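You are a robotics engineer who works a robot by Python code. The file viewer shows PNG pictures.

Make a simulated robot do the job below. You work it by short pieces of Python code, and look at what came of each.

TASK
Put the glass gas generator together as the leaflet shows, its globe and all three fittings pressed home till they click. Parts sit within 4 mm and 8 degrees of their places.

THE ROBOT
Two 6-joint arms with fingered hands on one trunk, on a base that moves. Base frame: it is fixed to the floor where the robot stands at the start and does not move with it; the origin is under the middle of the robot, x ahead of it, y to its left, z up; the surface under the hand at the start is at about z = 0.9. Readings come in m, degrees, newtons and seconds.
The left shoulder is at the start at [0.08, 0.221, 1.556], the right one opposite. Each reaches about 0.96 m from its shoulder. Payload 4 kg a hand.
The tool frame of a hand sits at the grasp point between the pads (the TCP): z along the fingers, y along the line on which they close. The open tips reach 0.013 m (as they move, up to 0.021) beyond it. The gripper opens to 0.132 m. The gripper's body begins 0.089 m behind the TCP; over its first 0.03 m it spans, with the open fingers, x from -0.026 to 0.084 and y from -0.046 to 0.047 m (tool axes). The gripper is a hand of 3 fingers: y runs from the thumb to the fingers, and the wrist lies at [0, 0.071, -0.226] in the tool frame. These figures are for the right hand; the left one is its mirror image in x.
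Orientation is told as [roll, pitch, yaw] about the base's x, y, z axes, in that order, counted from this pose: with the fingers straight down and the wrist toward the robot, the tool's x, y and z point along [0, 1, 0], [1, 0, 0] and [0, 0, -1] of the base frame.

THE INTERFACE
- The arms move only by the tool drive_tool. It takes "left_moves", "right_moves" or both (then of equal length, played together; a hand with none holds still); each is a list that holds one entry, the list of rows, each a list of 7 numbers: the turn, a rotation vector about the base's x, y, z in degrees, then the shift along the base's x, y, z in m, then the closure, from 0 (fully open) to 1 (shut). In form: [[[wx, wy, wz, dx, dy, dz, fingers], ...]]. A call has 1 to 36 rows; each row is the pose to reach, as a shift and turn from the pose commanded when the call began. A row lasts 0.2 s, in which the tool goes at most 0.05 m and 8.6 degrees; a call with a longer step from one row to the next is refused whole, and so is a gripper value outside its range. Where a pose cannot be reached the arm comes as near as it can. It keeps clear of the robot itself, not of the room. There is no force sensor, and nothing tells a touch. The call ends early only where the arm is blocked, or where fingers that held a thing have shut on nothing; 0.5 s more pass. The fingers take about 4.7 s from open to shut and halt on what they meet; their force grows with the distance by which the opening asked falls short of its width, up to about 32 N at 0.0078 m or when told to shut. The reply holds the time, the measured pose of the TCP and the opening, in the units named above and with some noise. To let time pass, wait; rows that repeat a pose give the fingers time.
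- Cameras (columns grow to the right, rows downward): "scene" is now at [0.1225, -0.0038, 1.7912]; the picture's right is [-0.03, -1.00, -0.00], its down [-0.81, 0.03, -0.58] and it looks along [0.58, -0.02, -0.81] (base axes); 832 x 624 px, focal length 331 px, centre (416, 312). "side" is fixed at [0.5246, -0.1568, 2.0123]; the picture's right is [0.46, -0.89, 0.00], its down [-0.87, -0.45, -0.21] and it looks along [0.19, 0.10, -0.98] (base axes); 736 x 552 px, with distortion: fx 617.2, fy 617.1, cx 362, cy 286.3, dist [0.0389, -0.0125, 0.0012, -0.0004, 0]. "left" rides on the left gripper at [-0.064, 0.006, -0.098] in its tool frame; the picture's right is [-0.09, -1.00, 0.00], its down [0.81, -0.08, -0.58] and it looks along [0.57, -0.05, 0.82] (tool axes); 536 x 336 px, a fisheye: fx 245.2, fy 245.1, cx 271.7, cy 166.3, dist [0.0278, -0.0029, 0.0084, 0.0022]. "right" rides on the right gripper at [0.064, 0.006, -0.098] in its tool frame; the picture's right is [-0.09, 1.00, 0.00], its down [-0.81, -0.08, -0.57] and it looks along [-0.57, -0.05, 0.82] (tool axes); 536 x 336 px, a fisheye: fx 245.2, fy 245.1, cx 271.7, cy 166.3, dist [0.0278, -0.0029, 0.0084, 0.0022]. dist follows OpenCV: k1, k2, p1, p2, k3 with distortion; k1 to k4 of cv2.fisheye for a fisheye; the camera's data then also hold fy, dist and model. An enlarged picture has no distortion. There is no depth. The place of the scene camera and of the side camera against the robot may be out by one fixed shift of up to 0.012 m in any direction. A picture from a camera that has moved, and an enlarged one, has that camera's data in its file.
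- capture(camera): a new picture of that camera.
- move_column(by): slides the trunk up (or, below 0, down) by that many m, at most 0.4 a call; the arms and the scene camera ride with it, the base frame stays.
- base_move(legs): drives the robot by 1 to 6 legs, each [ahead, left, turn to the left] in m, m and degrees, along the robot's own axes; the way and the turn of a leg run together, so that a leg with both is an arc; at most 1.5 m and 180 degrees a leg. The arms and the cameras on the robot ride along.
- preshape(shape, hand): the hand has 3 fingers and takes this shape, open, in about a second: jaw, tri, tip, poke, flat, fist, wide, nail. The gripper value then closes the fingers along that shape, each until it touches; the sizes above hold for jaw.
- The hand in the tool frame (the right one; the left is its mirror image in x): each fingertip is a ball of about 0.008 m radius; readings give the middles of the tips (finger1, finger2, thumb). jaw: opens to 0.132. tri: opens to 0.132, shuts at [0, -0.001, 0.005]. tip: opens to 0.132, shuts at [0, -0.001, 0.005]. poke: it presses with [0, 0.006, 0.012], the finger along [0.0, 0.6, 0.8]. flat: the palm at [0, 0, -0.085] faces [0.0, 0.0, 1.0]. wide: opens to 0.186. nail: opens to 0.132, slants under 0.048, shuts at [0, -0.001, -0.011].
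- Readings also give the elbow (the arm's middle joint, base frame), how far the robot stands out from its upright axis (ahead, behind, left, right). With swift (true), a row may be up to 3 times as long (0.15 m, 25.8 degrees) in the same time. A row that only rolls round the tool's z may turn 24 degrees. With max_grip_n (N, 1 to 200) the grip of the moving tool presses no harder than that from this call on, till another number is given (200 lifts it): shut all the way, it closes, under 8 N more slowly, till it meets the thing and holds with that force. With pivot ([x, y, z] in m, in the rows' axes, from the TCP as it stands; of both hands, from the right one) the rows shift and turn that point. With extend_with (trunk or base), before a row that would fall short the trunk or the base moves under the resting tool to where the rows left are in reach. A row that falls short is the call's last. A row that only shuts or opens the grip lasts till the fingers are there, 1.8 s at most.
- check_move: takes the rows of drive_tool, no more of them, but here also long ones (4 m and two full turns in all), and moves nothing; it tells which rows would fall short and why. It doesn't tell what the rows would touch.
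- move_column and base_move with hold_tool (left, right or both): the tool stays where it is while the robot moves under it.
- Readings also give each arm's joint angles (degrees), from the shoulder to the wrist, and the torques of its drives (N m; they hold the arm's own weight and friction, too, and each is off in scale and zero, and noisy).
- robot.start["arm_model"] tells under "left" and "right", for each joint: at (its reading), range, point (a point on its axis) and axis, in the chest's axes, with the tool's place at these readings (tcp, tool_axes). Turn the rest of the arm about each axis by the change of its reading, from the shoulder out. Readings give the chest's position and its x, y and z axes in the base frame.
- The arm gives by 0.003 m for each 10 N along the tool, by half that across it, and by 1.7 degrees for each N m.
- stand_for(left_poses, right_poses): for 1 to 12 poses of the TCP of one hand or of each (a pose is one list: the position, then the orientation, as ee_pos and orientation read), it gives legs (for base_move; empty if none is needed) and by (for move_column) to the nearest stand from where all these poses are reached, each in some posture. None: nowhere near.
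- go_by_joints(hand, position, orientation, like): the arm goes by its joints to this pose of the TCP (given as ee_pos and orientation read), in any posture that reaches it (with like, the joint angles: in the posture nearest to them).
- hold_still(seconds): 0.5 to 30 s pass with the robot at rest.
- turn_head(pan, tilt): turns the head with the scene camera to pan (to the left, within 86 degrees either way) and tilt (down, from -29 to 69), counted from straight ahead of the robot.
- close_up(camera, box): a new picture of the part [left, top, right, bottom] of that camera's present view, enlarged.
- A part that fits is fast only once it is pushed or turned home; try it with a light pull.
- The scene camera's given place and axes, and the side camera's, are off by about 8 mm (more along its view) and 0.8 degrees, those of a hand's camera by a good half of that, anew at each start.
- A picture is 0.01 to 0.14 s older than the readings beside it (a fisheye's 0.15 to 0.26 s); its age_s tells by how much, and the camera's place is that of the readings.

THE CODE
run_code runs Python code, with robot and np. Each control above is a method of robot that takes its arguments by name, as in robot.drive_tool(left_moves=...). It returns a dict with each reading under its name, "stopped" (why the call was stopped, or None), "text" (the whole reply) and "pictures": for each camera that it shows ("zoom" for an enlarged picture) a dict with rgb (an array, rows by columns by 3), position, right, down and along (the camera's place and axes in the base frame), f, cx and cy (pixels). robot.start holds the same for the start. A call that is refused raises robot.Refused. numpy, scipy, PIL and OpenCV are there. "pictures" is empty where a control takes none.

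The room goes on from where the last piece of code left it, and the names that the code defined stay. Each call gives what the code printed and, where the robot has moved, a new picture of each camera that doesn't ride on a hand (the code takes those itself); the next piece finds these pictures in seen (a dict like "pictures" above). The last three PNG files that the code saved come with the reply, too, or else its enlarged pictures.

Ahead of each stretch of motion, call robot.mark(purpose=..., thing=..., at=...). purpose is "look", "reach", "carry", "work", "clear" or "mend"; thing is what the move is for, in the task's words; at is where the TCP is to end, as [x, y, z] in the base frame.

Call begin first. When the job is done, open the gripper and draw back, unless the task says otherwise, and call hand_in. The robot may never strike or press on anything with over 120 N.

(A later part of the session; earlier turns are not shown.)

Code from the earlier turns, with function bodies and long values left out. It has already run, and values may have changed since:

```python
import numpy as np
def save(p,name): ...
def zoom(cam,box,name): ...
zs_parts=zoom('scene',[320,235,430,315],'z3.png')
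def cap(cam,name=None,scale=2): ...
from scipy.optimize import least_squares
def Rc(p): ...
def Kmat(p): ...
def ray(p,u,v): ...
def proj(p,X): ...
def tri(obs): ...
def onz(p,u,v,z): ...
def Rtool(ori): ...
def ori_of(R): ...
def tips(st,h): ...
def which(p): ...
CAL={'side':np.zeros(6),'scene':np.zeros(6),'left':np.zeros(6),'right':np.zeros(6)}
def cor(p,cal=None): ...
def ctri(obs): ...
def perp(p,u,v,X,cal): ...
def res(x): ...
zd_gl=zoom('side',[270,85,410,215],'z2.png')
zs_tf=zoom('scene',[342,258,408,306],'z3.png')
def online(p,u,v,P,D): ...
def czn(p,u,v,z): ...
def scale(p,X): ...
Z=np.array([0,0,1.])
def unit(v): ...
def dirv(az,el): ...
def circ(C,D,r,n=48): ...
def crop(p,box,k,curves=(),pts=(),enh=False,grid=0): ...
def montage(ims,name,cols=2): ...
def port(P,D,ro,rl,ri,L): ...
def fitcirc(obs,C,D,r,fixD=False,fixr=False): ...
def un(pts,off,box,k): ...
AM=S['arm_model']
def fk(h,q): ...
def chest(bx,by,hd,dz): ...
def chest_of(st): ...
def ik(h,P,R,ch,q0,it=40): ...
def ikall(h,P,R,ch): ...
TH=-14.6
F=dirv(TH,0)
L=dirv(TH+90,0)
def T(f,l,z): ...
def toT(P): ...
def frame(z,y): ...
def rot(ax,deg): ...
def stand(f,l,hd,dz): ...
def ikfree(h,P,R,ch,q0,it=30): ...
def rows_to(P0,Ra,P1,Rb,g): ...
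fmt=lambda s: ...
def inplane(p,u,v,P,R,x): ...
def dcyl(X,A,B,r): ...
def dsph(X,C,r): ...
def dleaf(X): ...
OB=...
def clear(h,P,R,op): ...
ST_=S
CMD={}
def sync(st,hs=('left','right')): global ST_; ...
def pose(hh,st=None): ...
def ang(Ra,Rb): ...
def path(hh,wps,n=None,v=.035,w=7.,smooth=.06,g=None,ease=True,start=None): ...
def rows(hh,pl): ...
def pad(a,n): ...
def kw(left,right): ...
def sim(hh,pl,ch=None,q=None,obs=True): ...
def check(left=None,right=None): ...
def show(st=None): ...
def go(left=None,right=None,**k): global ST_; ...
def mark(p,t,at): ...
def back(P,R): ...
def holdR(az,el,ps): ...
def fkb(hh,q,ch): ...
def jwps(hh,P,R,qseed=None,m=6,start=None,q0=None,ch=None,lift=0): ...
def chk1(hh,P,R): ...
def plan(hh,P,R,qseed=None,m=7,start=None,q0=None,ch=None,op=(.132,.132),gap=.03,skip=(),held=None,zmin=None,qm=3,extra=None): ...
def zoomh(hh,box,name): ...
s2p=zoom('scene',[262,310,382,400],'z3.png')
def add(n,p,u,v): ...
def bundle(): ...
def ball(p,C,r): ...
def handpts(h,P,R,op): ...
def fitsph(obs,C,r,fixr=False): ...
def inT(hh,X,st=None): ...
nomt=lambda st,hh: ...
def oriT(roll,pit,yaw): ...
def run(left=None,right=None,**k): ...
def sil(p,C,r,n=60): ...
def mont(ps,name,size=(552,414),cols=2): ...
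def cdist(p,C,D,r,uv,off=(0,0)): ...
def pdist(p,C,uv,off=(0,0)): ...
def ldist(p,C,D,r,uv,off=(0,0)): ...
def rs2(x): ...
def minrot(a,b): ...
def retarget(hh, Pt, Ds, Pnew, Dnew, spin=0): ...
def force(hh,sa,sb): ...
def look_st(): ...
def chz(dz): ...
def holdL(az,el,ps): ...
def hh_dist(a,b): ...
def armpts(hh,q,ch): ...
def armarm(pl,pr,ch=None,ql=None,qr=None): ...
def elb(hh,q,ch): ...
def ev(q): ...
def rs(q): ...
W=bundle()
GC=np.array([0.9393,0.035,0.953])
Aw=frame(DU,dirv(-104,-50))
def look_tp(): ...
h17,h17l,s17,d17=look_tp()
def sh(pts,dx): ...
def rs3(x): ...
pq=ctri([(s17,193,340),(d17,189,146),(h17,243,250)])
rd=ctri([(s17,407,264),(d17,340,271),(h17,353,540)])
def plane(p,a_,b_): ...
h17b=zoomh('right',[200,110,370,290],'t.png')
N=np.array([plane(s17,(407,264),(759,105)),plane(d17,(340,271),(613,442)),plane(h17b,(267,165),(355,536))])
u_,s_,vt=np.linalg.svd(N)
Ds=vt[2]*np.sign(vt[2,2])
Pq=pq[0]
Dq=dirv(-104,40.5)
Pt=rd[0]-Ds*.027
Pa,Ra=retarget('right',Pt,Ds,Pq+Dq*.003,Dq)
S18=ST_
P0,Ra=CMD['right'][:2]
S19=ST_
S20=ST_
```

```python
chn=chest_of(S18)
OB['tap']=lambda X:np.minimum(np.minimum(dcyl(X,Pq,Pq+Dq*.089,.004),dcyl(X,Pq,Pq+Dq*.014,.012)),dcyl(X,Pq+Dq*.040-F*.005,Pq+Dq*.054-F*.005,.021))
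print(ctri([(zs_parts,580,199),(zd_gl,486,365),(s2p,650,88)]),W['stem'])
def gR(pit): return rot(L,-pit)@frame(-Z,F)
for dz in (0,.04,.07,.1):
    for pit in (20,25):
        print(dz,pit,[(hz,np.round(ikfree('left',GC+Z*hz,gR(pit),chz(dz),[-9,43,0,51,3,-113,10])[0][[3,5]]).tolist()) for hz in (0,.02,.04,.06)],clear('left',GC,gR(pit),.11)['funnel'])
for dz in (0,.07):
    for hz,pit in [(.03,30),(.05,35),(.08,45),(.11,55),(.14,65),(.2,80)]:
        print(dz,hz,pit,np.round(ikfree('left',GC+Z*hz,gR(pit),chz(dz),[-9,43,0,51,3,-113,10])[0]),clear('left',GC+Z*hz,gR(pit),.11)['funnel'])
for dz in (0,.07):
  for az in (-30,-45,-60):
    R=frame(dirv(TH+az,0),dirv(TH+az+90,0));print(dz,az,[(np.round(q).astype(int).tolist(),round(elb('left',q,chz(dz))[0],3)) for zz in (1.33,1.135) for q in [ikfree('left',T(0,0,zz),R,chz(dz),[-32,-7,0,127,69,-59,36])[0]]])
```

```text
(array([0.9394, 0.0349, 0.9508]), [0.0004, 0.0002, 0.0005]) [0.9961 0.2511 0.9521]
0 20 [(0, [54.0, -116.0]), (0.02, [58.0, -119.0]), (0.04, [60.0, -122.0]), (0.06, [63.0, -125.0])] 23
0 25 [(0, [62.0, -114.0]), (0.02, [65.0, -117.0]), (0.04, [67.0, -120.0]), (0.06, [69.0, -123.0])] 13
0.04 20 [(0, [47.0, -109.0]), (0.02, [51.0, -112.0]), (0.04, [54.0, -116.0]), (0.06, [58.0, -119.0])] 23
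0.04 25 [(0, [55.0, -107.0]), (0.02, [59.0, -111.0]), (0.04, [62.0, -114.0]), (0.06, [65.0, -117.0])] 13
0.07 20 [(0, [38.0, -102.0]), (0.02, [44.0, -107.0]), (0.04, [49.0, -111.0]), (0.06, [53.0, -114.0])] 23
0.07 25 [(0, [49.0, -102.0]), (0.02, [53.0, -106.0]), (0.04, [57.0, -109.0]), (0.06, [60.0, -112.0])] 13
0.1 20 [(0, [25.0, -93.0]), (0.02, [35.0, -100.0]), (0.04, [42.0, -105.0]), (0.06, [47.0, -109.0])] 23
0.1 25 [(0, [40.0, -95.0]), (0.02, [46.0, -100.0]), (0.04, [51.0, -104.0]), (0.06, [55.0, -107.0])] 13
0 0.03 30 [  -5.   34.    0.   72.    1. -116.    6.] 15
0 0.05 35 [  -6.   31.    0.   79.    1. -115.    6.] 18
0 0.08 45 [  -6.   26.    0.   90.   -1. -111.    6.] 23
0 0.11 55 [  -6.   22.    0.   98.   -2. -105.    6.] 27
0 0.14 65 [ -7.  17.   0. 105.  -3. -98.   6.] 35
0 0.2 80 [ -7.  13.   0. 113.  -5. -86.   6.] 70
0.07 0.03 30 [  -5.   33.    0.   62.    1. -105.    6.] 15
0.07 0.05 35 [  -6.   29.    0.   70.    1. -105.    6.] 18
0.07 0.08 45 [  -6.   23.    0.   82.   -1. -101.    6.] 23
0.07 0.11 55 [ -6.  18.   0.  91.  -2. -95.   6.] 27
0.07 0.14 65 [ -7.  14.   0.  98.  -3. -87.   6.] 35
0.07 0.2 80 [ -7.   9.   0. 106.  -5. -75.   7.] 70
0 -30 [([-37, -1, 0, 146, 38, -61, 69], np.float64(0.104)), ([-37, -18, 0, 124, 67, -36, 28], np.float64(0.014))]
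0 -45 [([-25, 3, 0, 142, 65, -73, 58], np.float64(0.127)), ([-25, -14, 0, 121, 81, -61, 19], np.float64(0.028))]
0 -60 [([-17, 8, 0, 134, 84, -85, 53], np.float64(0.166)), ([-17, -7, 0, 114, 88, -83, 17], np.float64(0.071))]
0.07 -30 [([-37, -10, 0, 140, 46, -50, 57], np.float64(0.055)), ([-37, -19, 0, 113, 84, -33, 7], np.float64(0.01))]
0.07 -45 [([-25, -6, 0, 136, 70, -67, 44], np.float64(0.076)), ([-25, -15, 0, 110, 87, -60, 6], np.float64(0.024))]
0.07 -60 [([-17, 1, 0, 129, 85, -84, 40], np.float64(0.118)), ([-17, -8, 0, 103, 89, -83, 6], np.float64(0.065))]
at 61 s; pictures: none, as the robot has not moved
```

```python
Pn=P0-Dq*.016;Pl_,Rl_=CMD['left'][:2]
pr=[[Pn,Ra,1.],[Pn,Ra,.60]];pl=[[Pl_,Rl_,.44],[Pl_,Rl_,.14]]
pr+=path('right',[(Pn+Dq*.115,Ra)],n=9,start=pr[-1]);pl+=path('left',[(Pl_-Rl_[:,2]*.07,Rl_)],n=9,start=pl[-1])
for i in range(9): pr[2+i][2]=max(.44,.6-.04*(i+1))
print([clear('right',p[0],p[1],.132*(1-p[2]))['tap'] for p in pr]);print([min(clear('left',p[0],p[1],.132*(1-p[2])).values()) for p in pl])
for dz in (.02,.05,.09): print(min(clear('left',pl[-1][0]+Z*dz,Rl_,.113).values()),min(clear('right',pr[-1][0]+Z*dz,Ra,.07).values()))
mark('clear','tap',pr[-1][0])
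if run(pl,pr):
    S21=ST_;L21=look_tp()
    mark('reach','globe',GC)
    r=robot.move_column(by=0.09);sync(r);show()
S22=ST_
s22=zoom('scene',[420,345,540,435],'z3.png');s22g=zoom('scene',[265,280,400,375],'t.png')
```

```text
[-9, 3, 9, 8, 8, 10, 18, 29, 32, 39, 43]
[-13, 3, 4, 7, 9, 12, 16, 21, 26, 33, 35]
43 43
58 58
70 87
left 11 margins [34, 34, 33, 32, 30, 29, 27, 26, 24, 23, 22] maxdq 2 q [-19. -18.   0. 125.  64. -81.  36.]
  clear {'sphere': -13, 'dome': 37, 'neck': 28, 'uport': 26, 'lport': 49, 'leaf': 96, 'table': 86, 'funnel': 162, 'globe': 249, 'stopper': 29, 'tap': 48}
right 11 margins [15, 15, 15, 13, 12, 10, 9, 8, 7, 6, 5] maxdq 2 q [  34.   13.    0.  113.   93. -110.  147.]
  clear {'sphere': 20, 'dome': 82, 'neck': 9, 'uport': -4, 'lport': 133, 'leaf': 118, 'table': 121, 'funnel': 280, 'globe': 342, 'stopper': 132, 'tap': -9}
t 64.6 stopped None chest [0.2167, 0.0513, 1.4471] [0.2143, 0.0544, -14.7]
left [0.5889, -0.109, 1.0389] [-65.1, -3.7, 25.8] open 0.1138 err mm [-1.4 -2.  -2.1] q [-19.7, -18.8, 0.0, 125.1, 64.0, -79.6, 35.8] tq [-0.58, 3.24, -0.44, 5.41, 0.63, 0.16, -0.14]
right [0.5845, -0.3053, 1.1408] [-28.7, 36.8, -143.2] open 0.0738 err mm [-1.2 -0.5  1. ] q [34.7, 12.2, 0.0, 113.6, 93.2, -109.7, 147.6] tq [1.83, 11.87, -0.76, 6.01, 0.93, 0.46, 0.05]
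t 66.2 stopped None chest [0.2162, 0.0525, 1.5367] [0.2143, 0.0544, -14.7]
left [0.5906, -0.1089, 1.1278] [-65.1, -3.7, 25.8] open 0.1138 err mm [0. 0. 0.] q [-19.6, -18.8, 0.0, 124.9, 64.1, -79.7, 35.5] tq [-0.05, 3.55, -0.63, 5.01, 0.77, 0.27, -0.16]
right [0.5834, -0.3057, 1.2286] [-28.7, 36.9, -143.2] open 0.0738 err mm [0. 0. 0.] q [34.7, 12.1, 0.0, 113.5, 93.2, -109.7, 147.5] tq [1.2, 11.82, -0.72, 6.06, 0.82, 0.59, 0.06]
at 66 s; pictures: scene, side, z2.png, z3.png, t.png
```

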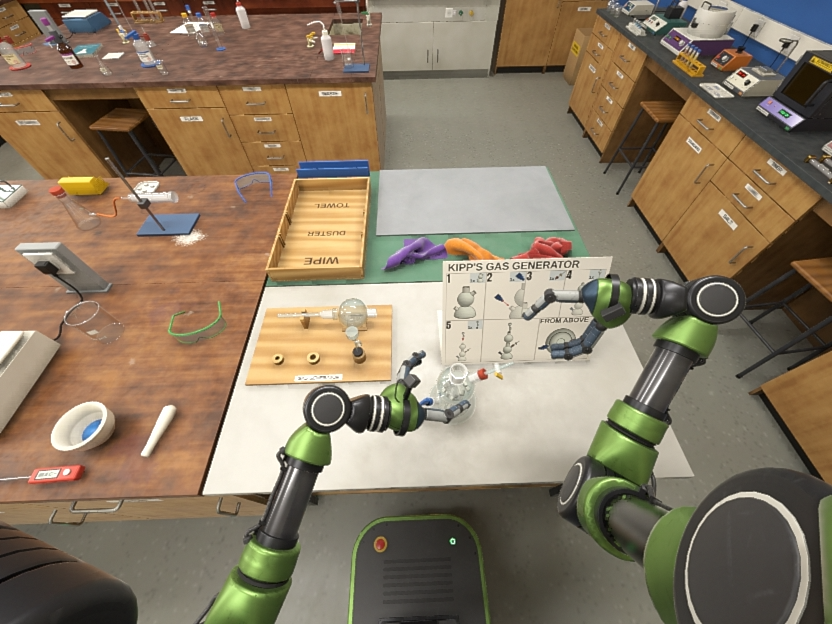

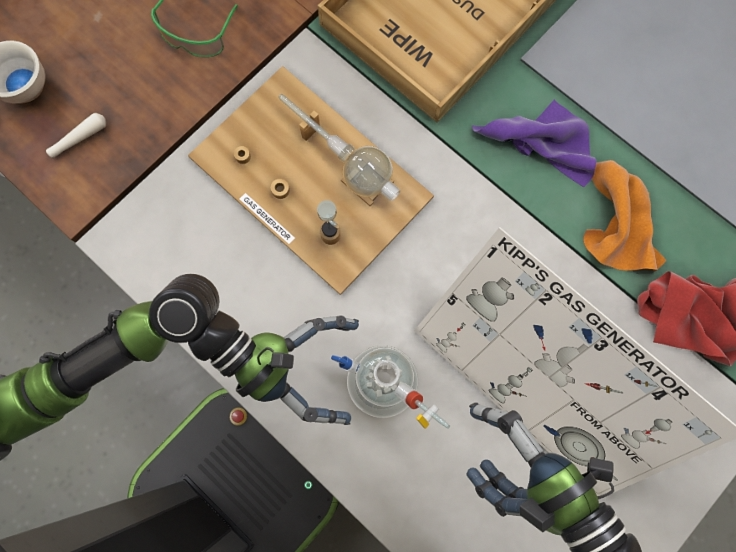

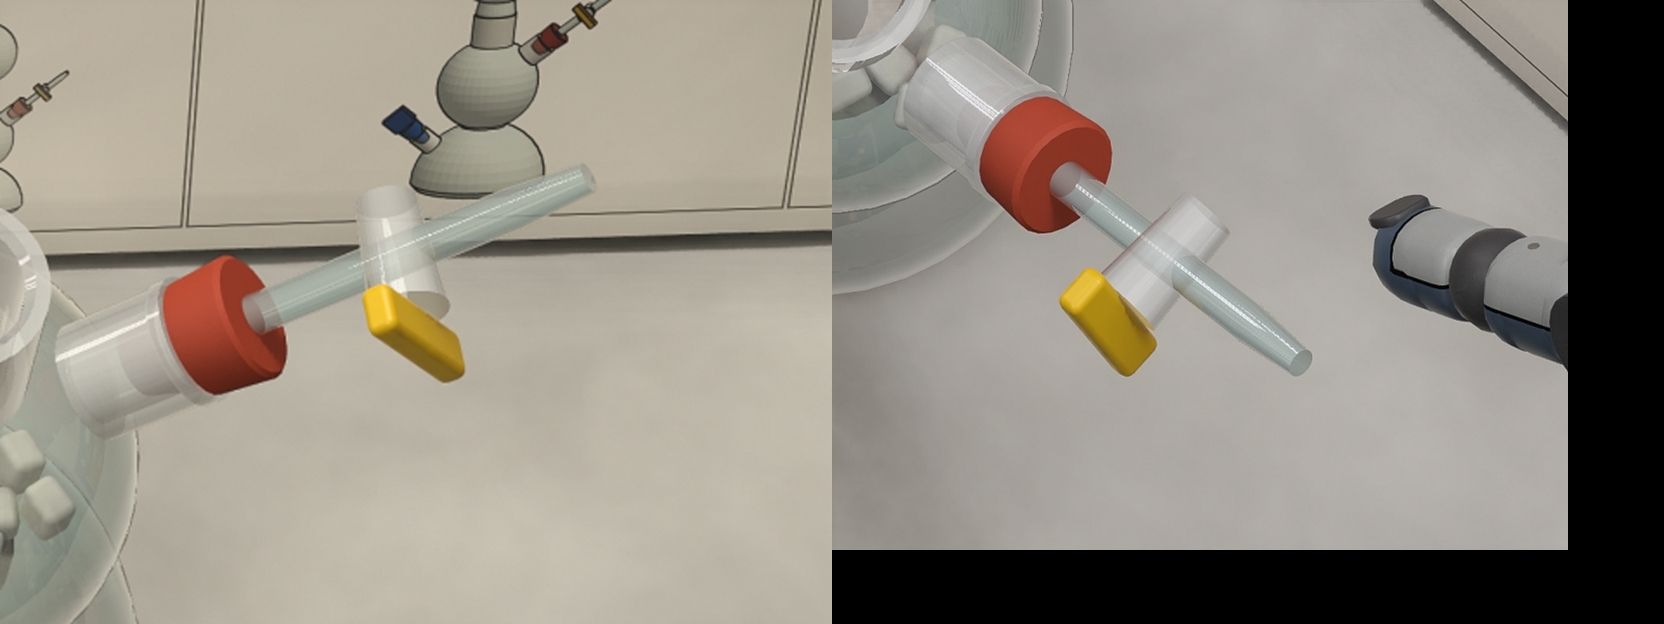

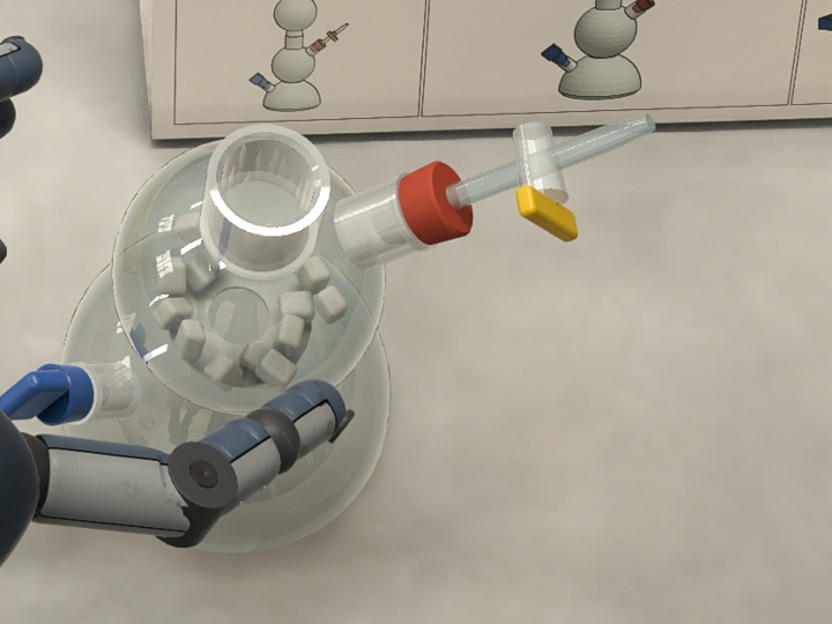

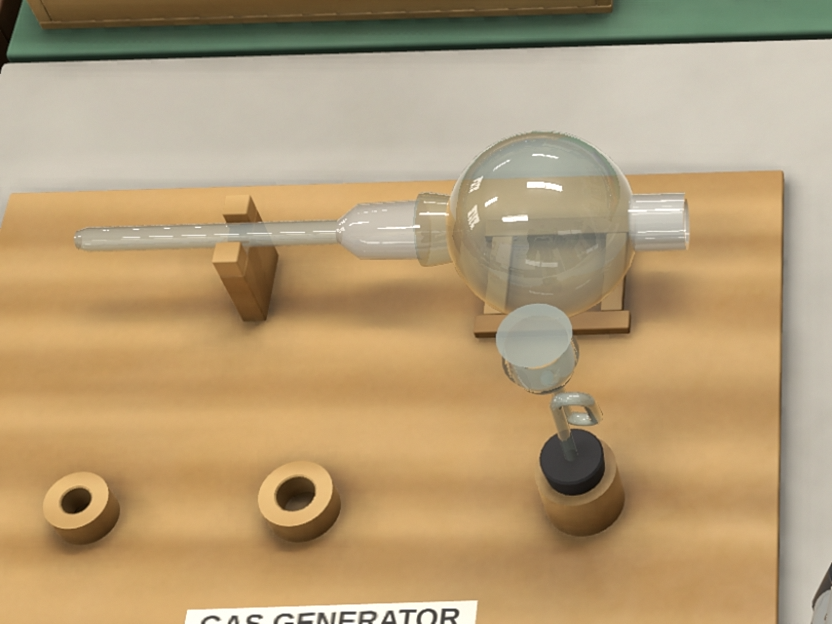

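```python
gc=ctri([(zs_parts,580,199),(zd_gl,486,365),(s22g,542,223)]);print(gc)
GC=np.array([0.9394,0.0349,0.952])
for nm,o in [('bar corner',[(s22g,630,322),(zd_gl,495,505),(zs_tf,806,240)]),('fork top',[(s22g,227,253),(zd_gl,213,167)]),('stem',[(s22g,76,240),(zd_gl,115,46)])]:
    X,e_=ctri(o);print(nm,toT(X)-toT(GC)*[1,1,0],e_)
OB['bar']=lambda X:dcyl(X,GC*[1,1,0]+Z*.912-F*.03-L*.04,GC*[1,1,0]+Z*.912-F*.03+L*.04,.007)
def plan2(hh,wps,m=10,start=None,op=.113,gap=.035,skip=(),held=None,qm=3,q0=None,grow=.012,extra=()):
    ch=chest_of(ST_);st=start or CMD[hh];init=path(hh,wps,n=m,ease=False,start=st,smooth=.03)
    q=ikfree(hh,st[0],st[1],ch,ST_[hh+'_joint angles'] if q0 is None else q0)[0];Q=[q]
    for p in init: q=ikfree(hh,p[0],p[1],ch,q)[0];Q.append(q)
    Q=np.array(Q);idx=[0,1,3,4,5,6];rg=np.array(AM[hh]['range'])[idx];lo=rg[:,0]+qm;hi=rg[:,1]-qm;lo[1]=-21;lo[2]=min(24,Q[0,3],Q[-1,3])
    obs=[fn for k,fn in OB.items() if k not in skip]+list(extra)
    def cl(p,Rr):
        X,r=handpts(hh,p,Rr,op)
        if held is not None: X=np.r_[X,held[:,:3]@Rr.T+p];r=np.r_[r,held[:,3]]
        return np.array([(fn(X)-r).min() for fn in obs])
    ca,cb=cl(st[0],st[1]),cl(*wps[-1][:2]);cache={}
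    def node(i,x):
        key=(i,x.tobytes())
        if key not in cache:
            q=np.zeros(7);q[idx]=x;p,Rr=fkb(hh,q,ch)
            cache[key]=(p,Rr,np.maximum(0,np.minimum(gap,np.minimum(ca+grow*i,cb+grow*(m-i)))-cl(p,Rr)))
        return cache[key]
    def rs(x):
        QQ=np.r_[[Q[0,idx]],x.reshape(-1,6),[Q[-1,idx]]];N=[node(i,QQ[i]) for i in range(m+1)];Pp=np.array([n[0] for n in N]);Rm=np.array([n[1].ravel() for n in N])
        return np.r_[np.diff(QQ,axis=0).ravel()*.0015,np.diff(QQ,2,axis=0).ravel()*.002,np.diff(Pp,axis=0).ravel(),np.diff(Pp,2,axis=0).ravel()*1.5,np.diff(Rm,axis=0).ravel()*.1,np.concatenate([n[2] for n in N[1:-1]])*6]
    s=least_squares(rs,np.clip(Q[1:-1][:,idx],lo+.01,hi-.01).ravel(),bounds=(np.tile(lo,m-1),np.tile(hi,m-1)),max_nfev=30,diff_step=1e-4)
    out=[]
    for x in s.x.reshape(-1,6):
        q=np.zeros(7);q[idx]=x;out.append(fkb(hh,q,ch))
    return out+[tuple(wps[-1][:2])]
Rg=gR(18);Pg=GC-Rg[:,2]*.003
w=plan2('left',[(T(.08,.15,1.15),holdL(-25,-25,-30)),(T(.2,.2,1.11),rot(F,-15)@gR(50)),(T(.26,.25,1.04),gR(30)),(Pg+Z*.03,Rg)],gap=.04)
pl=path('left',w,smooth=.03)
print(np.array([np.r_[toT(p[0]),ori_of(p[1])] for p in pl]));print([clear('left',p[0],p[1],.113)['funnel'] for p in pl]);print([clear('left',p[0],p[1],.113)['globe'] for p in pl])
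check(pl);armarm(pl,[CMD['right']])
```

```text
(array([0.9394, 0.0346, 0.9519]), [0.0005, 0.0002, 0.0006])
bar corner [-0.0348 -0.0392  0.9159] [0.0007, 0.0015, 0.0008]
fork top [-0.0146  0.1476  0.9583] [0.0004, 0.0004]
stem [0.0002 0.2235 0.9522] [0.0004, 0.0004]
[[ -0.0323   0.0535   1.1248 -63.9993  -4.7013  25.1358]
 [ -0.018    0.0657   1.1187 -61.7311  -6.6781  23.7352]
 [  0.0042   0.083    1.1095 -58.1414  -9.404   21.5515]
 [  0.0293   0.1      1.0995 -54.0613 -11.911   19.1942]
 [  0.0559   0.1142   1.0896 -49.8962 -13.8308  17.1261]
 [  0.0835   0.1269   1.0797 -45.6054 -15.3706  15.1643]
 [  0.1116   0.1384   1.07   -41.1375 -16.6186  13.2114]
 [  0.1399   0.1496   1.0603 -36.434  -17.6203  11.2033]
 [  0.1681   0.161    1.0507 -31.4764 -18.4249   9.103 ]
 [  0.1958   0.1733   1.041  -26.22   -19.0769   6.8569]
 [  0.2224   0.1876   1.0309 -20.5821 -19.6632   4.3014]
 [  0.2457   0.2057   1.0197 -14.5488 -20.2284   1.0067]
 [  0.2607   0.2287   1.0074  -8.6355 -20.4148  -3.6979]
 [  0.264    0.2519   0.9958  -3.9279 -19.6204  -9.0552]
 [  0.2621   0.267    0.9885  -1.2673 -18.5834 -12.7778]
 [  0.261    0.2745   0.9849   0.     -18.     -14.6   ]]
[181, 163, 136, 109, 86, 67, 56, 55, 59, 51, 40, 37, 36, 34, 34, 35]
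[292, 273, 246, 217, 188, 160, 134, 109, 88, 70, 57, 49, 34, 13, 8, 8]
left 16 margins [23, 25, 21, 15, 11, 8, 6, 4, 3, 3, 4, 6, 8, 9, 10, 9] maxdq 10 q [  -5.   45.    0.   38.    2. -105.    5.]
  clear {'sphere': 44, 'dome': 112, 'neck': 35, 'uport': 83, 'lport': 100, 'leaf': 116, 'table': 45, 'funnel': 34, 'globe': 8, 'stopper': 75, 'tap': 92, 'bar': 42}
every row is in reach
left fingertips at the last pose, as now bent (base frame): [[0.996, 0.007, 1.001], [1.002, 0.03, 1.0], [0.878, 0.05, 0.962]]
arm-arm [184, 197, 215, 218, 222, 228, 236, 247, 261, 279, 299, 321, 321, 321, 322, 322] arm-room 144
at 66 s; pictures: scene, side
```

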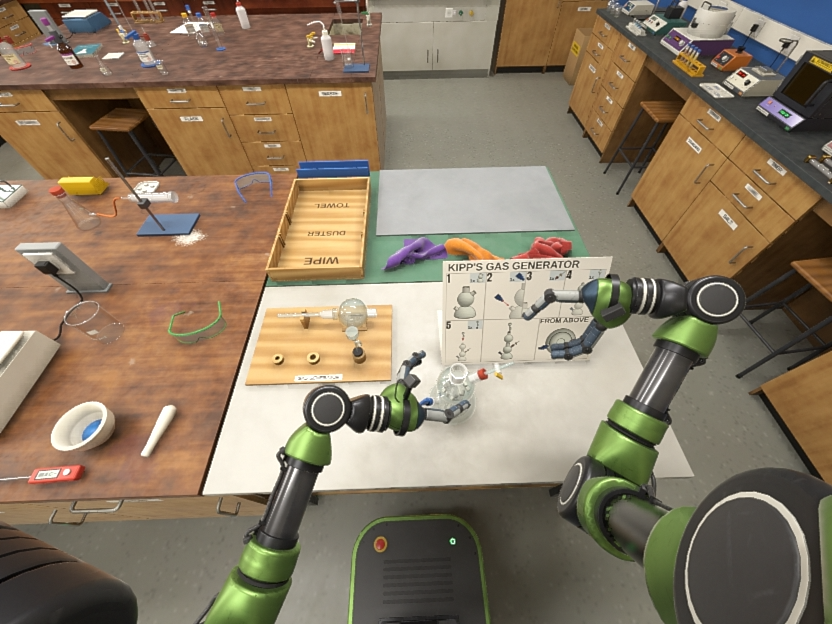

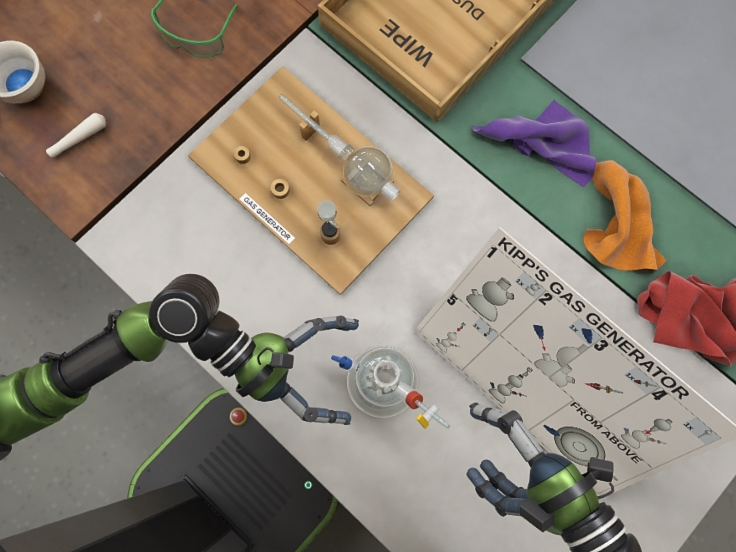

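```python
Pg=GC-Rg[:,2]*.003+F*.0015
w2=w[:-1]+[(Pg+Z*.03-F*.005,Rg,1.5),(Pg-Rg[:,2]*.006,Rg,2.2)]
pl=path('left',w2,smooth=.03,v=.03,w=6)
print([clear('left',p[0],p[1],.113)['funnel'] for p in pl]);print([clear('left',p[0],p[1],.113)['globe'] for p in pl])
mark('reach','globe',Pg)
run(pl)
S23=ST_
h23=zoomh('left',[130,20,410,270],'t.png');d23=zoom('side',[300,110,440,240],'t.png');s23=zoom('scene',[305,280,400,365],'t.png')
T23=nomt(S23,'left');print(inT('left',GC)*1000)
crop(h23,(0,0,536,536),1.8,[sil(h23,X,.008,24) for X in T23]+[sil(h23,GC,.045)]).save('t.png')
mont([s23,d23],'z2.png',None)
```

```text
[183, 171, 153, 130, 108, 87, 70, 59, 54, 56, 61, 50, 41, 37, 36, 35, 32, 31, 33, 30, 29, 29]
[294, 282, 264, 240, 215, 190, 166, 143, 122, 102, 84, 69, 58, 50, 44, 23, 13, 11, 10, 10, 10, 9]
left 22 margins [23, 24, 25, 20, 15, 12, 9, 7, 5, 4, 3, 3, 4, 5, 7, 9, 9, 9, 9, 7, 5, 4] maxdq 9 q [ -5.  48.   0.  28.   2. -98.   5.]
  clear {'sphere': 43, 'dome': 112, 'neck': 34, 'uport': 83, 'lport': 100, 'leaf': 115, 'table': 21, 'funnel': 29, 'globe': 9, 'stopper': 75, 'tap': 91, 'bar': 24}
t 71.8 stopped None chest [0.2184, 0.0524, 1.535] [0.2143, 0.0544, -14.7]
left [0.937, 0.0348, 0.9622] [-0.1, -18.1, -14.4] open 0.1138 err mm [-1.2 -0.4  1.6] q [-5.2, 44.0, 0.0, 36.6, 2.1, -102.3, 5.4] tq [-0.5, 21.02, -0.45, 4.22, -0.05, -0.49, -0.16]
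right [0.5844, -0.3053, 1.2299] [-28.7, 36.8, -143.2] open 0.0738 err mm [1.  0.4 1.3] q [34.9, 12.0, 0.0, 113.9, 93.4, -109.8, 147.8] tq [1.49, 11.38, -0.79, 6.09, 0.87, 0.53, -0.01]
[ 0.7119 -0.983  10.4085]
at 72 s; pictures: scene, side, t.png, z2.png
```

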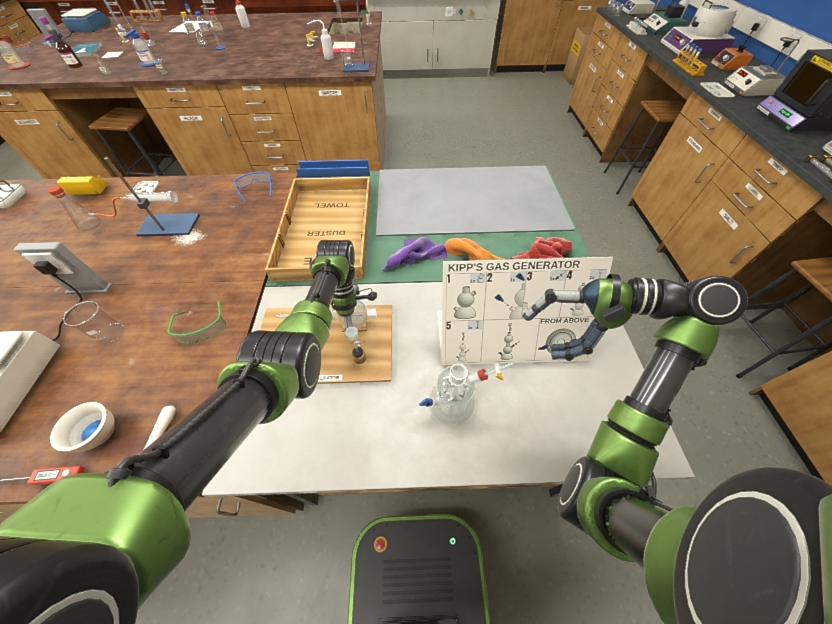

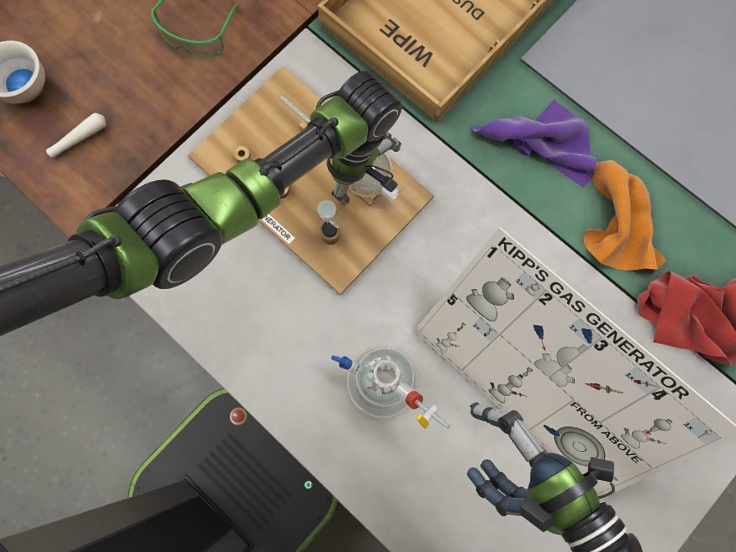

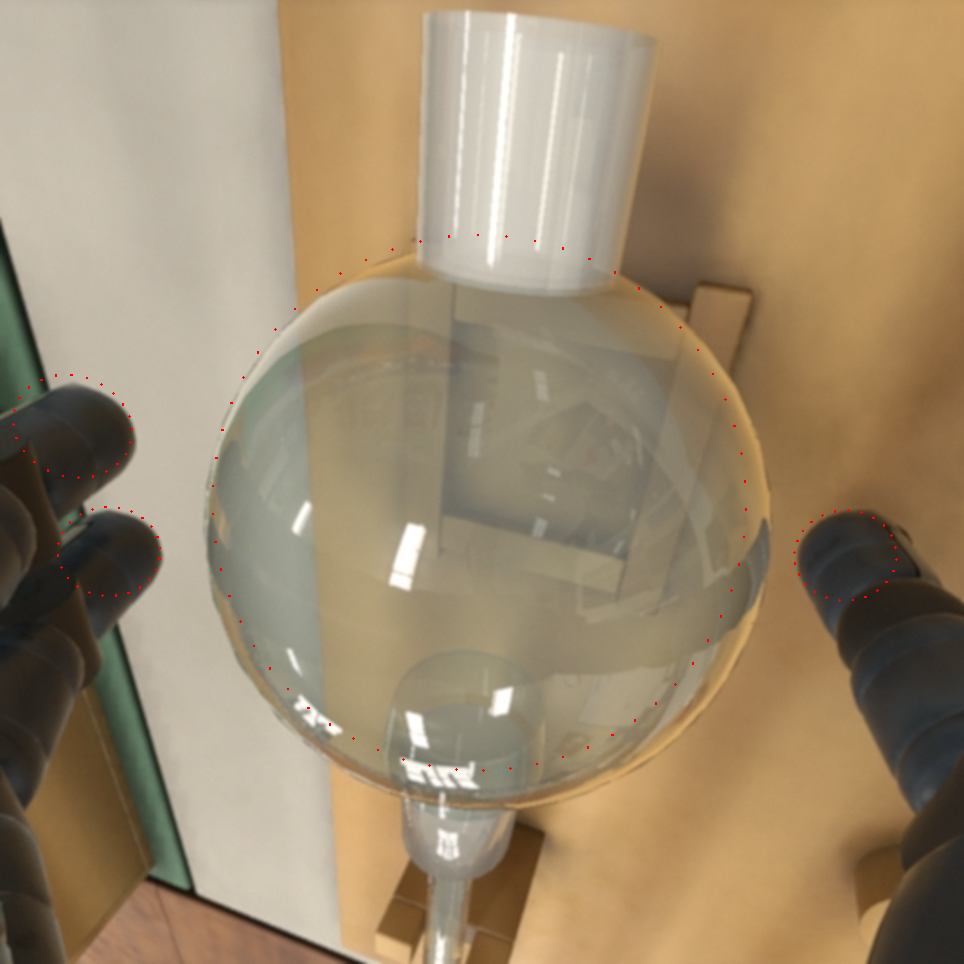

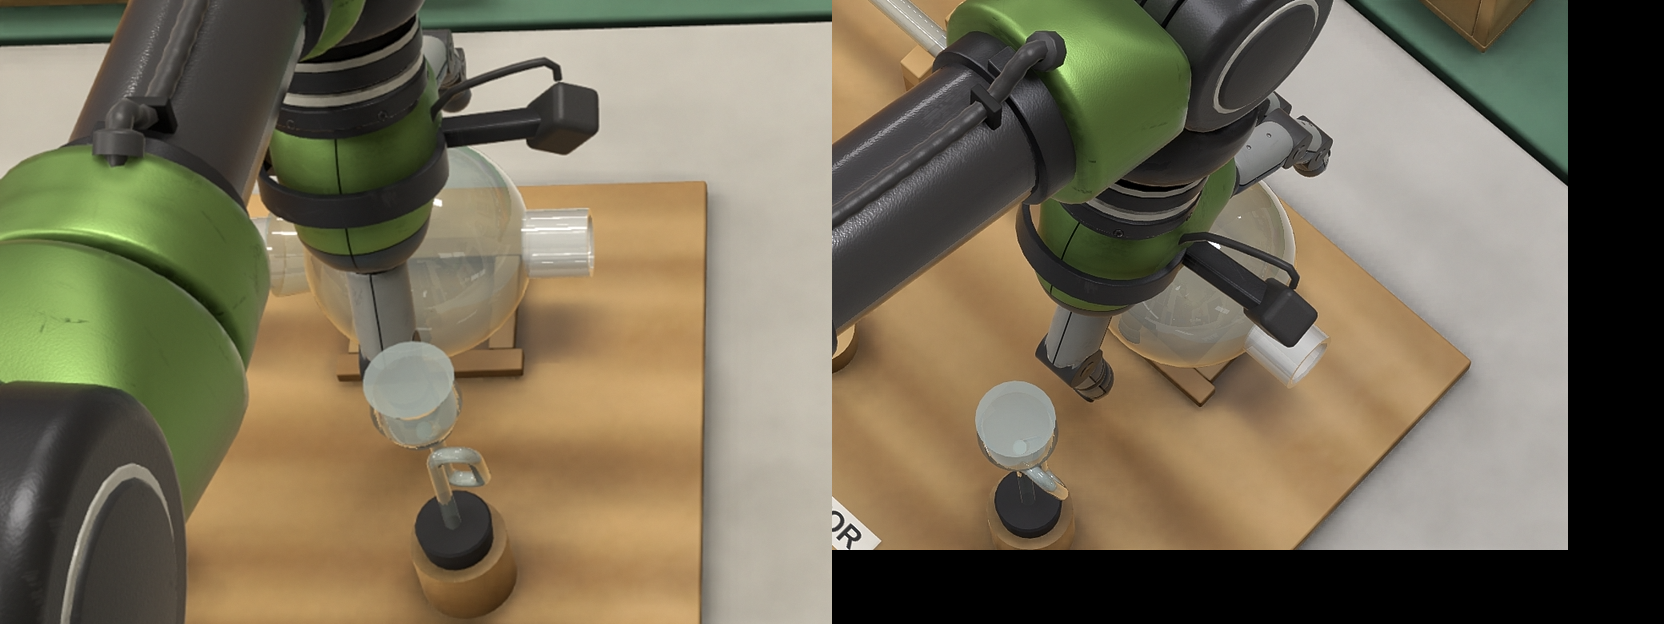

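```python
pts=np.array([(206,520),(235,392),(310,300),(400,256),(640,285),(720,360),(765,460),(768,560),(735,665),(660,755),(560,802),(470,809),(360,785),(270,715),(222,625)])/1.8
print(fitsph([(zd_gl,[(379,365),(486,257),(593,365),(410,441),(562,289)]),(s22g,[(447,223),(542,130),(475,290),(610,157),(610,289)])],GC,.045))
for r_ in (.045,.046,.047):
    x,sd=fitsph([(h23,pts)],GC,r_,True);print(r_,inT('left',x[:3])*1000,sd)
for uv,X in zip([(82,436),(113,557),(850,557)],T23): print(perp(h23,uv[0]/1.8,uv[1]/1.8,X,CAL)*1000)
```

```text
(array([0.9379, 0.0339, 0.9544, 0.0455]), np.float64(0.00040842167962154373))
0.045 [ 0.1843 -2.2414  2.5855] 0.000256651273018423
0.046 [ 1.5354 -2.3457  4.735 ] 0.0002623547231064977
0.047 [ 2.8865 -2.45    6.8844] 0.00026805805116607284
[-0.7052 -1.2822]
[-0.2986 -0.9666]
[-0.847  -0.2336]
at 72 s; pictures: none, as the robot has not moved
```

```python
Pg=CMD['left'][0]+Rg@np.array([.0005,-.0018,.003])
pl=path('left',[(Pg,Rg)],n=3)
for i in range(3): pl[i][2]=.17+.035*i
pl+=[[Pg,Rg,.55]]
mark('reach','globe',Pg)
run(pl,max_grip_n=26)
S24=ST_
h24=zoomh('left',[130,20,410,270],'t.png');d24=zoom('side',[300,110,440,240],'t.png');s24=zoom('scene',[305,280,400,365],'t.png')
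crop(h24,(0,0,536,536),1.8).save('t.png');mont([s24,d24],'z2.png',None)
print(force('left',S23,S24),ST_['left_fingertips'])
```

```text
left 4 margins [5, 5, 5, 5] maxdq 6 q [ -5.  47.   0.  30.   2. -99.   5.]
  clear {'sphere': 246, 'dome': 263, 'neck': 268, 'uport': 299, 'lport': 277, 'leaf': 166, 'table': 19, 'funnel': 27, 'globe': -15, 'stopper': 265, 'tap': 314, 'bar': 14}
t 73.3 stopped None chest [0.2187, 0.0524, 1.535] [0.2143, 0.0544, -14.7]
left [0.9348, 0.0355, 0.9564] [-0.1, -18.1, -14.4] open 0.0834 err mm [-2.7 -0.4 -0.8] q [-5.1, 43.9, 0.0, 36.1, 2.1, -101.7, 5.3] tq [-0.8, 23.36, -0.36, 4.69, -0.11, -0.27, -0.05]
right [0.5845, -0.3053, 1.2299] [-28.7, 36.8, -143.2] open 0.0738 err mm [1.1 0.4 1.3] q [34.9, 12.0, 0.0, 114.0, 93.4, -109.8, 147.8] tq [1.17, 11.18, -0.71, 6.09, 0.86, 0.55, 0.01]
[0.9576 0.1659 1.8477] [[-0.0122, 0.0518, 0.0047], [0.0125, 0.0522, 0.005], [0.0003, -0.0485, 0.004]]
at 73 s; pictures: scene, side, t.png, z2.png
```

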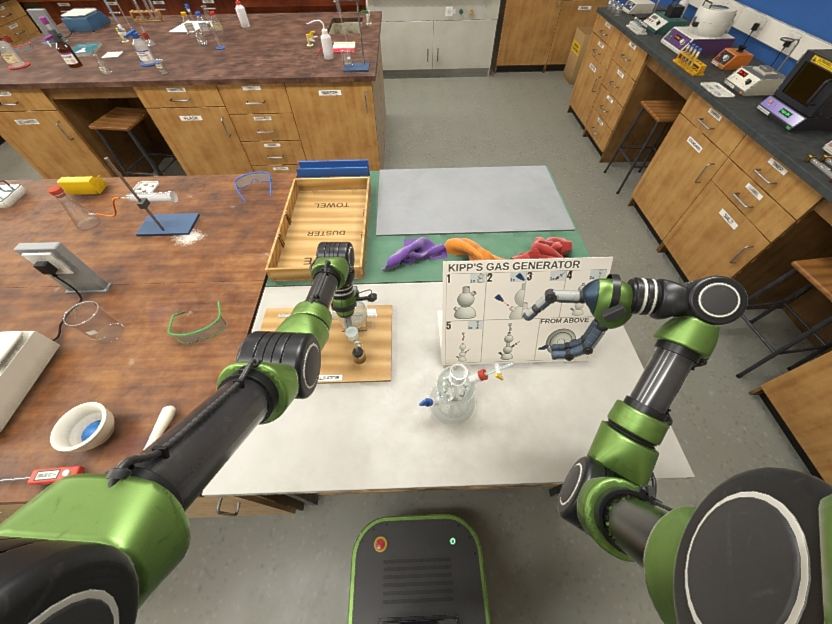

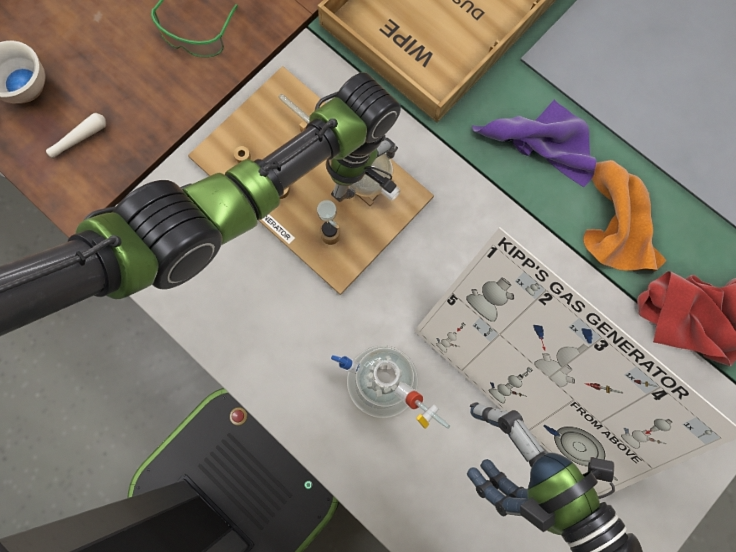

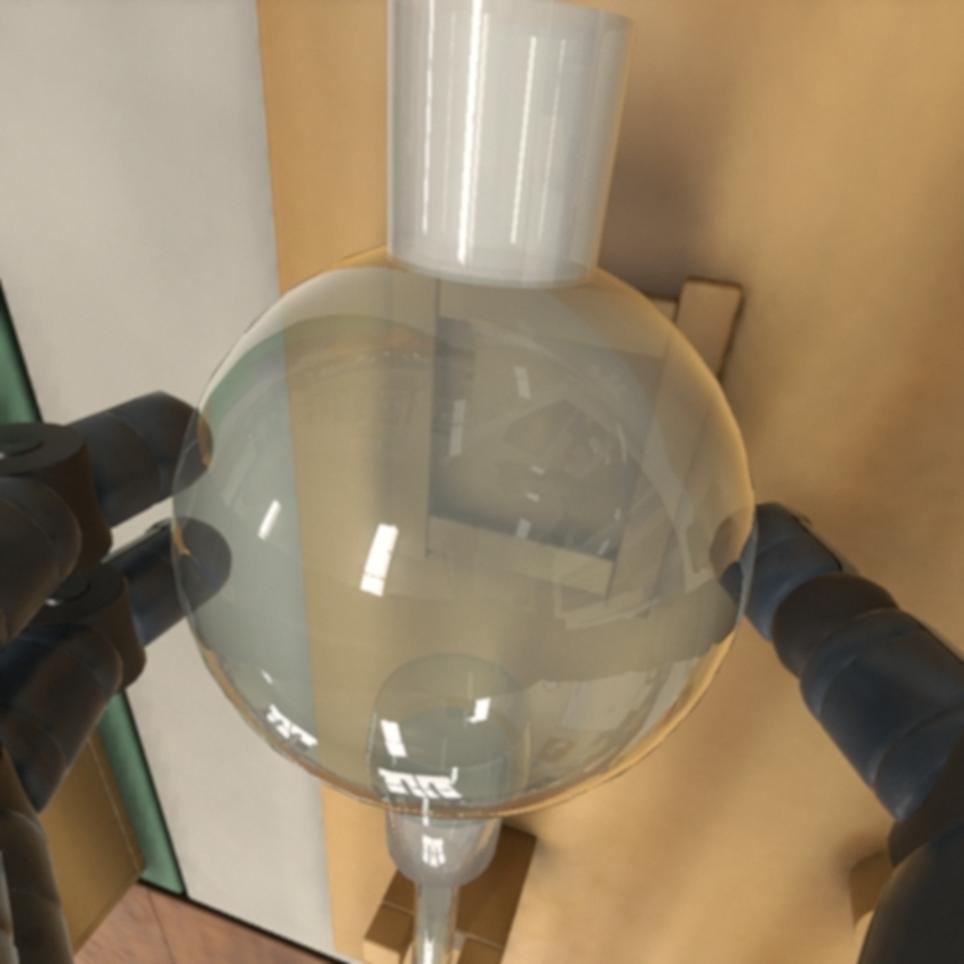

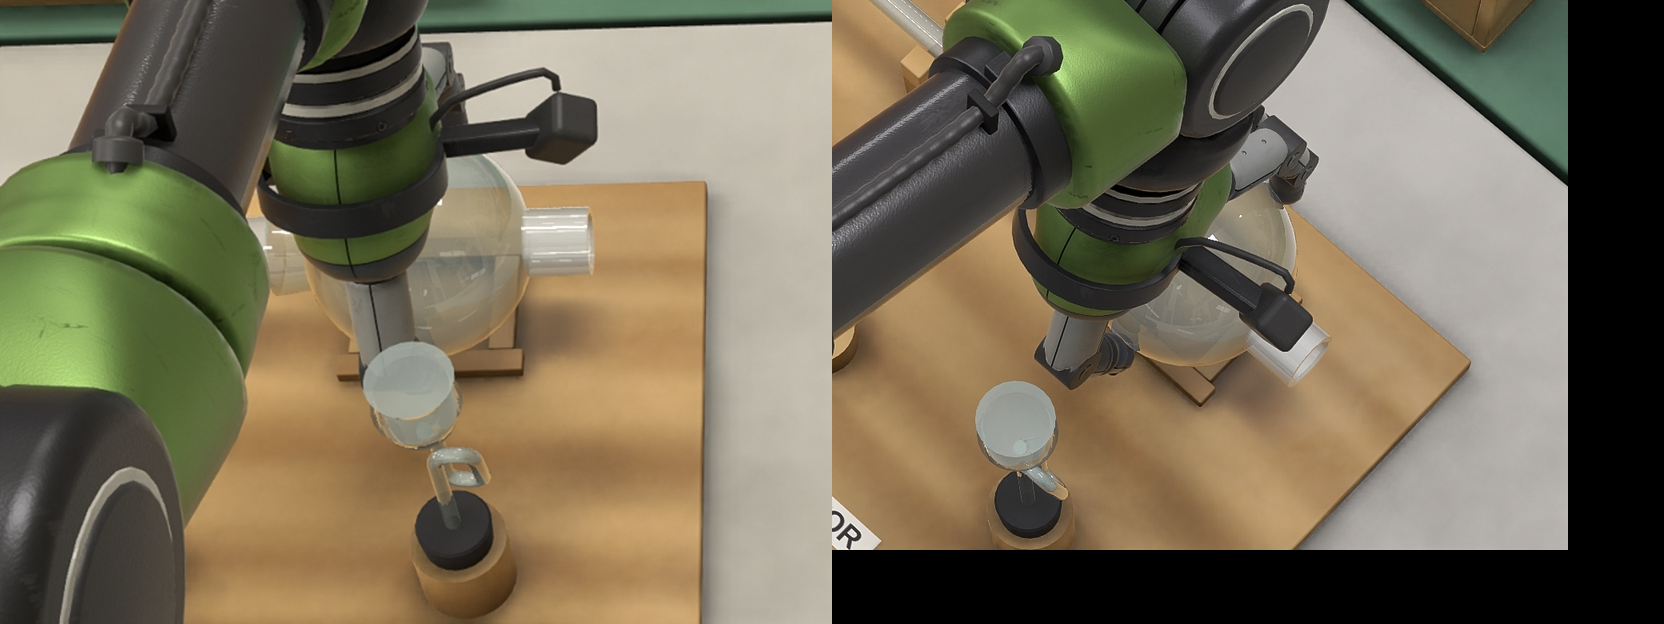

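```python
PT=ctri([(s22,268,180),(zoom('side',[325,335,440,425],'t.png'),398,235)])[0];print(PT)
Rgi=frame(dirv(TH-50,0),dirv(TH+40,0));Phi=np.r_[PT[:2],1.083+.2225+.016]-Rgi[:,2]*.003-Rgi[:,1]*.002
mark('carry','globe',Phi)
run([[Pg+Z*dz,Rg,.55] for dz in (.003,.009,.018,.03,.042)])
S25=ST_
h25=zoomh('left',[130,20,410,270],'t2.png');d25=zoom('side',[250,70,440,220],'t2.png');mont([h25,d25],'t2.png',None)
print(force('left',S23,S25))
held=np.array([[0,0,.003,.046],[-.06,0,.003,.016],[.06,0,.003,.019],[.085,0,.003,.016]]+[[x_,0,.003,.007] for x_ in np.linspace(.11,.222,7)])
w=plan2('left',[(T(.26,.27,1.08),gR(45)),(T(.22,.23,1.19),rot(F,-35)@gR(60)),(T(.11,.12,1.31),rot(F,-75)@gR(50)),(Phi+Z*.018,Rgi)],gap=.04,held=held,op=.083,m=11)
pl=path('left',w+[(Phi,Rgi,2)],smooth=.03,v=.03,w=5)
print(np.array([np.r_[toT(p[0]),toT(p[0]+p[1][:,0]*.222)] for p in pl]))
print({k:round(min((fn(held[:,:3]@p[1].T+p[0])-held[:,3]).min() for p in pl),3) for k,fn in OB.items()})
check(pl);armarm(pl,[CMD['right']])
```

```text
[ 0.618  -0.166   1.0807]
left 5 margins [6, 7, 9, 8, 6] maxdq 5 q [  -5.   43.    0.   44.    2. -109.    5.]
  clear {'sphere': 246, 'dome': 265, 'neck': 268, 'uport': 299, 'lport': 278, 'leaf': 163, 'table': 29, 'funnel': 28, 'globe': -17, 'stopper': 266, 'tap': 314, 'bar': 17}
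t 75.0 stopped None chest [0.2187, 0.0525, 1.535] [0.2143, 0.0544, -14.7]
left [0.9356, 0.0362, 1.0005] [-0.1, -18.1, -14.4] open 0.0829 err mm [-1.9  0.3  1.3] q [-5.1, 41.2, 0.0, 48.4, 2.2, -111.2, 5.7] tq [-0.5, 22.33, -0.4, 5.52, -0.04, -0.43, -0.06]
right [0.5846, -0.3053, 1.2298] [-28.7, 36.8, -143.2] open 0.0738 err mm [1.2 0.4 1.2] q [34.9, 12.0, 0.0, 113.9, 93.4, -109.8, 147.8] tq [1.28, 11.5, -0.8, 6.02, 0.85, 0.55, -0.03]
[0.2611 0.2581 2.7815]
[[ 0.2608  0.2727  1.0025  0.2605  0.4947  0.9998]
 [ 0.2625  0.2686  1.0084  0.2618  0.4905  1.001 ]
 [ 0.2648  0.2628  1.0167  0.2637  0.4844  1.0027]
 [ 0.2674  0.2553  1.0275  0.2662  0.4762  1.0049]
 [ 0.2685  0.2461  1.0406  0.268   0.4656  1.0074]
 [ 0.2665  0.2359  1.0545  0.2677  0.4534  1.01  ]
 [ 0.2625  0.2255  1.0686  0.2663  0.4404  1.0127]
 [ 0.2561  0.2144  1.0834  0.2633  0.4258  1.0159]
 [ 0.2476  0.2026  1.0991  0.2587  0.4096  1.0196]
 [ 0.2373  0.1902  1.1155  0.253   0.3917  1.0237]
 [ 0.2253  0.177   1.1328  0.2463  0.3718  1.0284]
 [ 0.212   0.1631  1.1506  0.2387  0.35    1.0338]
 [ 0.1976  0.1488  1.1688  0.2303  0.3265  1.0398]
 [ 0.1826  0.1344  1.1868  0.2212  0.3018  1.0463]
 [ 0.1671  0.12    1.2045  0.2112  0.2761  1.053 ]
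 [ 0.1511  0.1057  1.2217  0.1995  0.2494  1.0595]
 [ 0.1347  0.092   1.2378  0.1852  0.2223  1.0653]
 [ 0.1183  0.0795  1.2523  0.1674  0.1957  1.0696]
 [ 0.102   0.0678  1.2655  0.1476  0.1694  1.0734]
 [ 0.086   0.0568  1.2777  0.1266  0.1435  1.0774]
 [ 0.0701  0.0462  1.2893  0.105   0.1176  1.082 ]
 [ 0.0543  0.0358  1.3006  0.0827  0.0917  1.0876]
 [ 0.0386  0.0257  1.3116  0.0599  0.0659  1.0943]
 [ 0.023   0.0158  1.3223  0.0366  0.0405  1.1021]
 [ 0.0097  0.0074  1.3305  0.0162  0.0189  1.1089]
 [ 0.0021  0.0026  1.3321  0.0044  0.0066  1.1101]
 [-0.0007  0.0008  1.3285 -0.0001  0.002   1.1065]
 [-0.0016  0.0003  1.3243 -0.0014  0.0006  1.1023]
 [-0.0019  0.0001  1.3215 -0.0019  0.0001  1.0995]]
{'sphere': np.float64(0.037), 'dome': np.float64(0.125), 'neck': np.float64(0.009), 'uport': np.float64(0.045), 'lport': np.float64(0.136), 'leaf': np.float64(0.087), 'table': np.float64(0.047), 'funnel': np.float64(0.037), 'globe': np.float64(-0.043), 'stopper': np.float64(0.125), 'tap': np.float64(0.046), 'bar': np.float64(0.04)}
left 29 margins [5, 5, 5, 4, 5, 5, 6, 7, 8, 9, 10, 11, 12, 13, 14, 16, 17, 19, 21, 22, 20, 19, 17, 16, 15, 14, 15, 15, 15] maxdq 6 q [-22.  -7.   0. 132.  77. -72.  37.]
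  clear {'sphere': 178, 'dome': 243, 'neck': 154, 'uport': 199, 'lport': 244, 'leaf': 117, 'table': 71, 'funnel': 34, 'globe': -4, 'stopper': 222, 'tap': 187, 'bar': 59}
every row is in reach
left fingertips at the last pose, as now bent (base frame): [[0.663, -0.147, 1.334], [0.663, -0.147, 1.31], [0.571, -0.189, 1.322]]
arm-arm [322, 322, 322, 322, 322, 322, 322, 310, 296, 282, 269, 256, 245, 236, 229, 210, 187, 167, 149, 133, 120, 111, 107, 106, 108, 108, 107, 105, 104] arm-room 154
at 75 s; pictures: scene, side, t.png, t2.png
```

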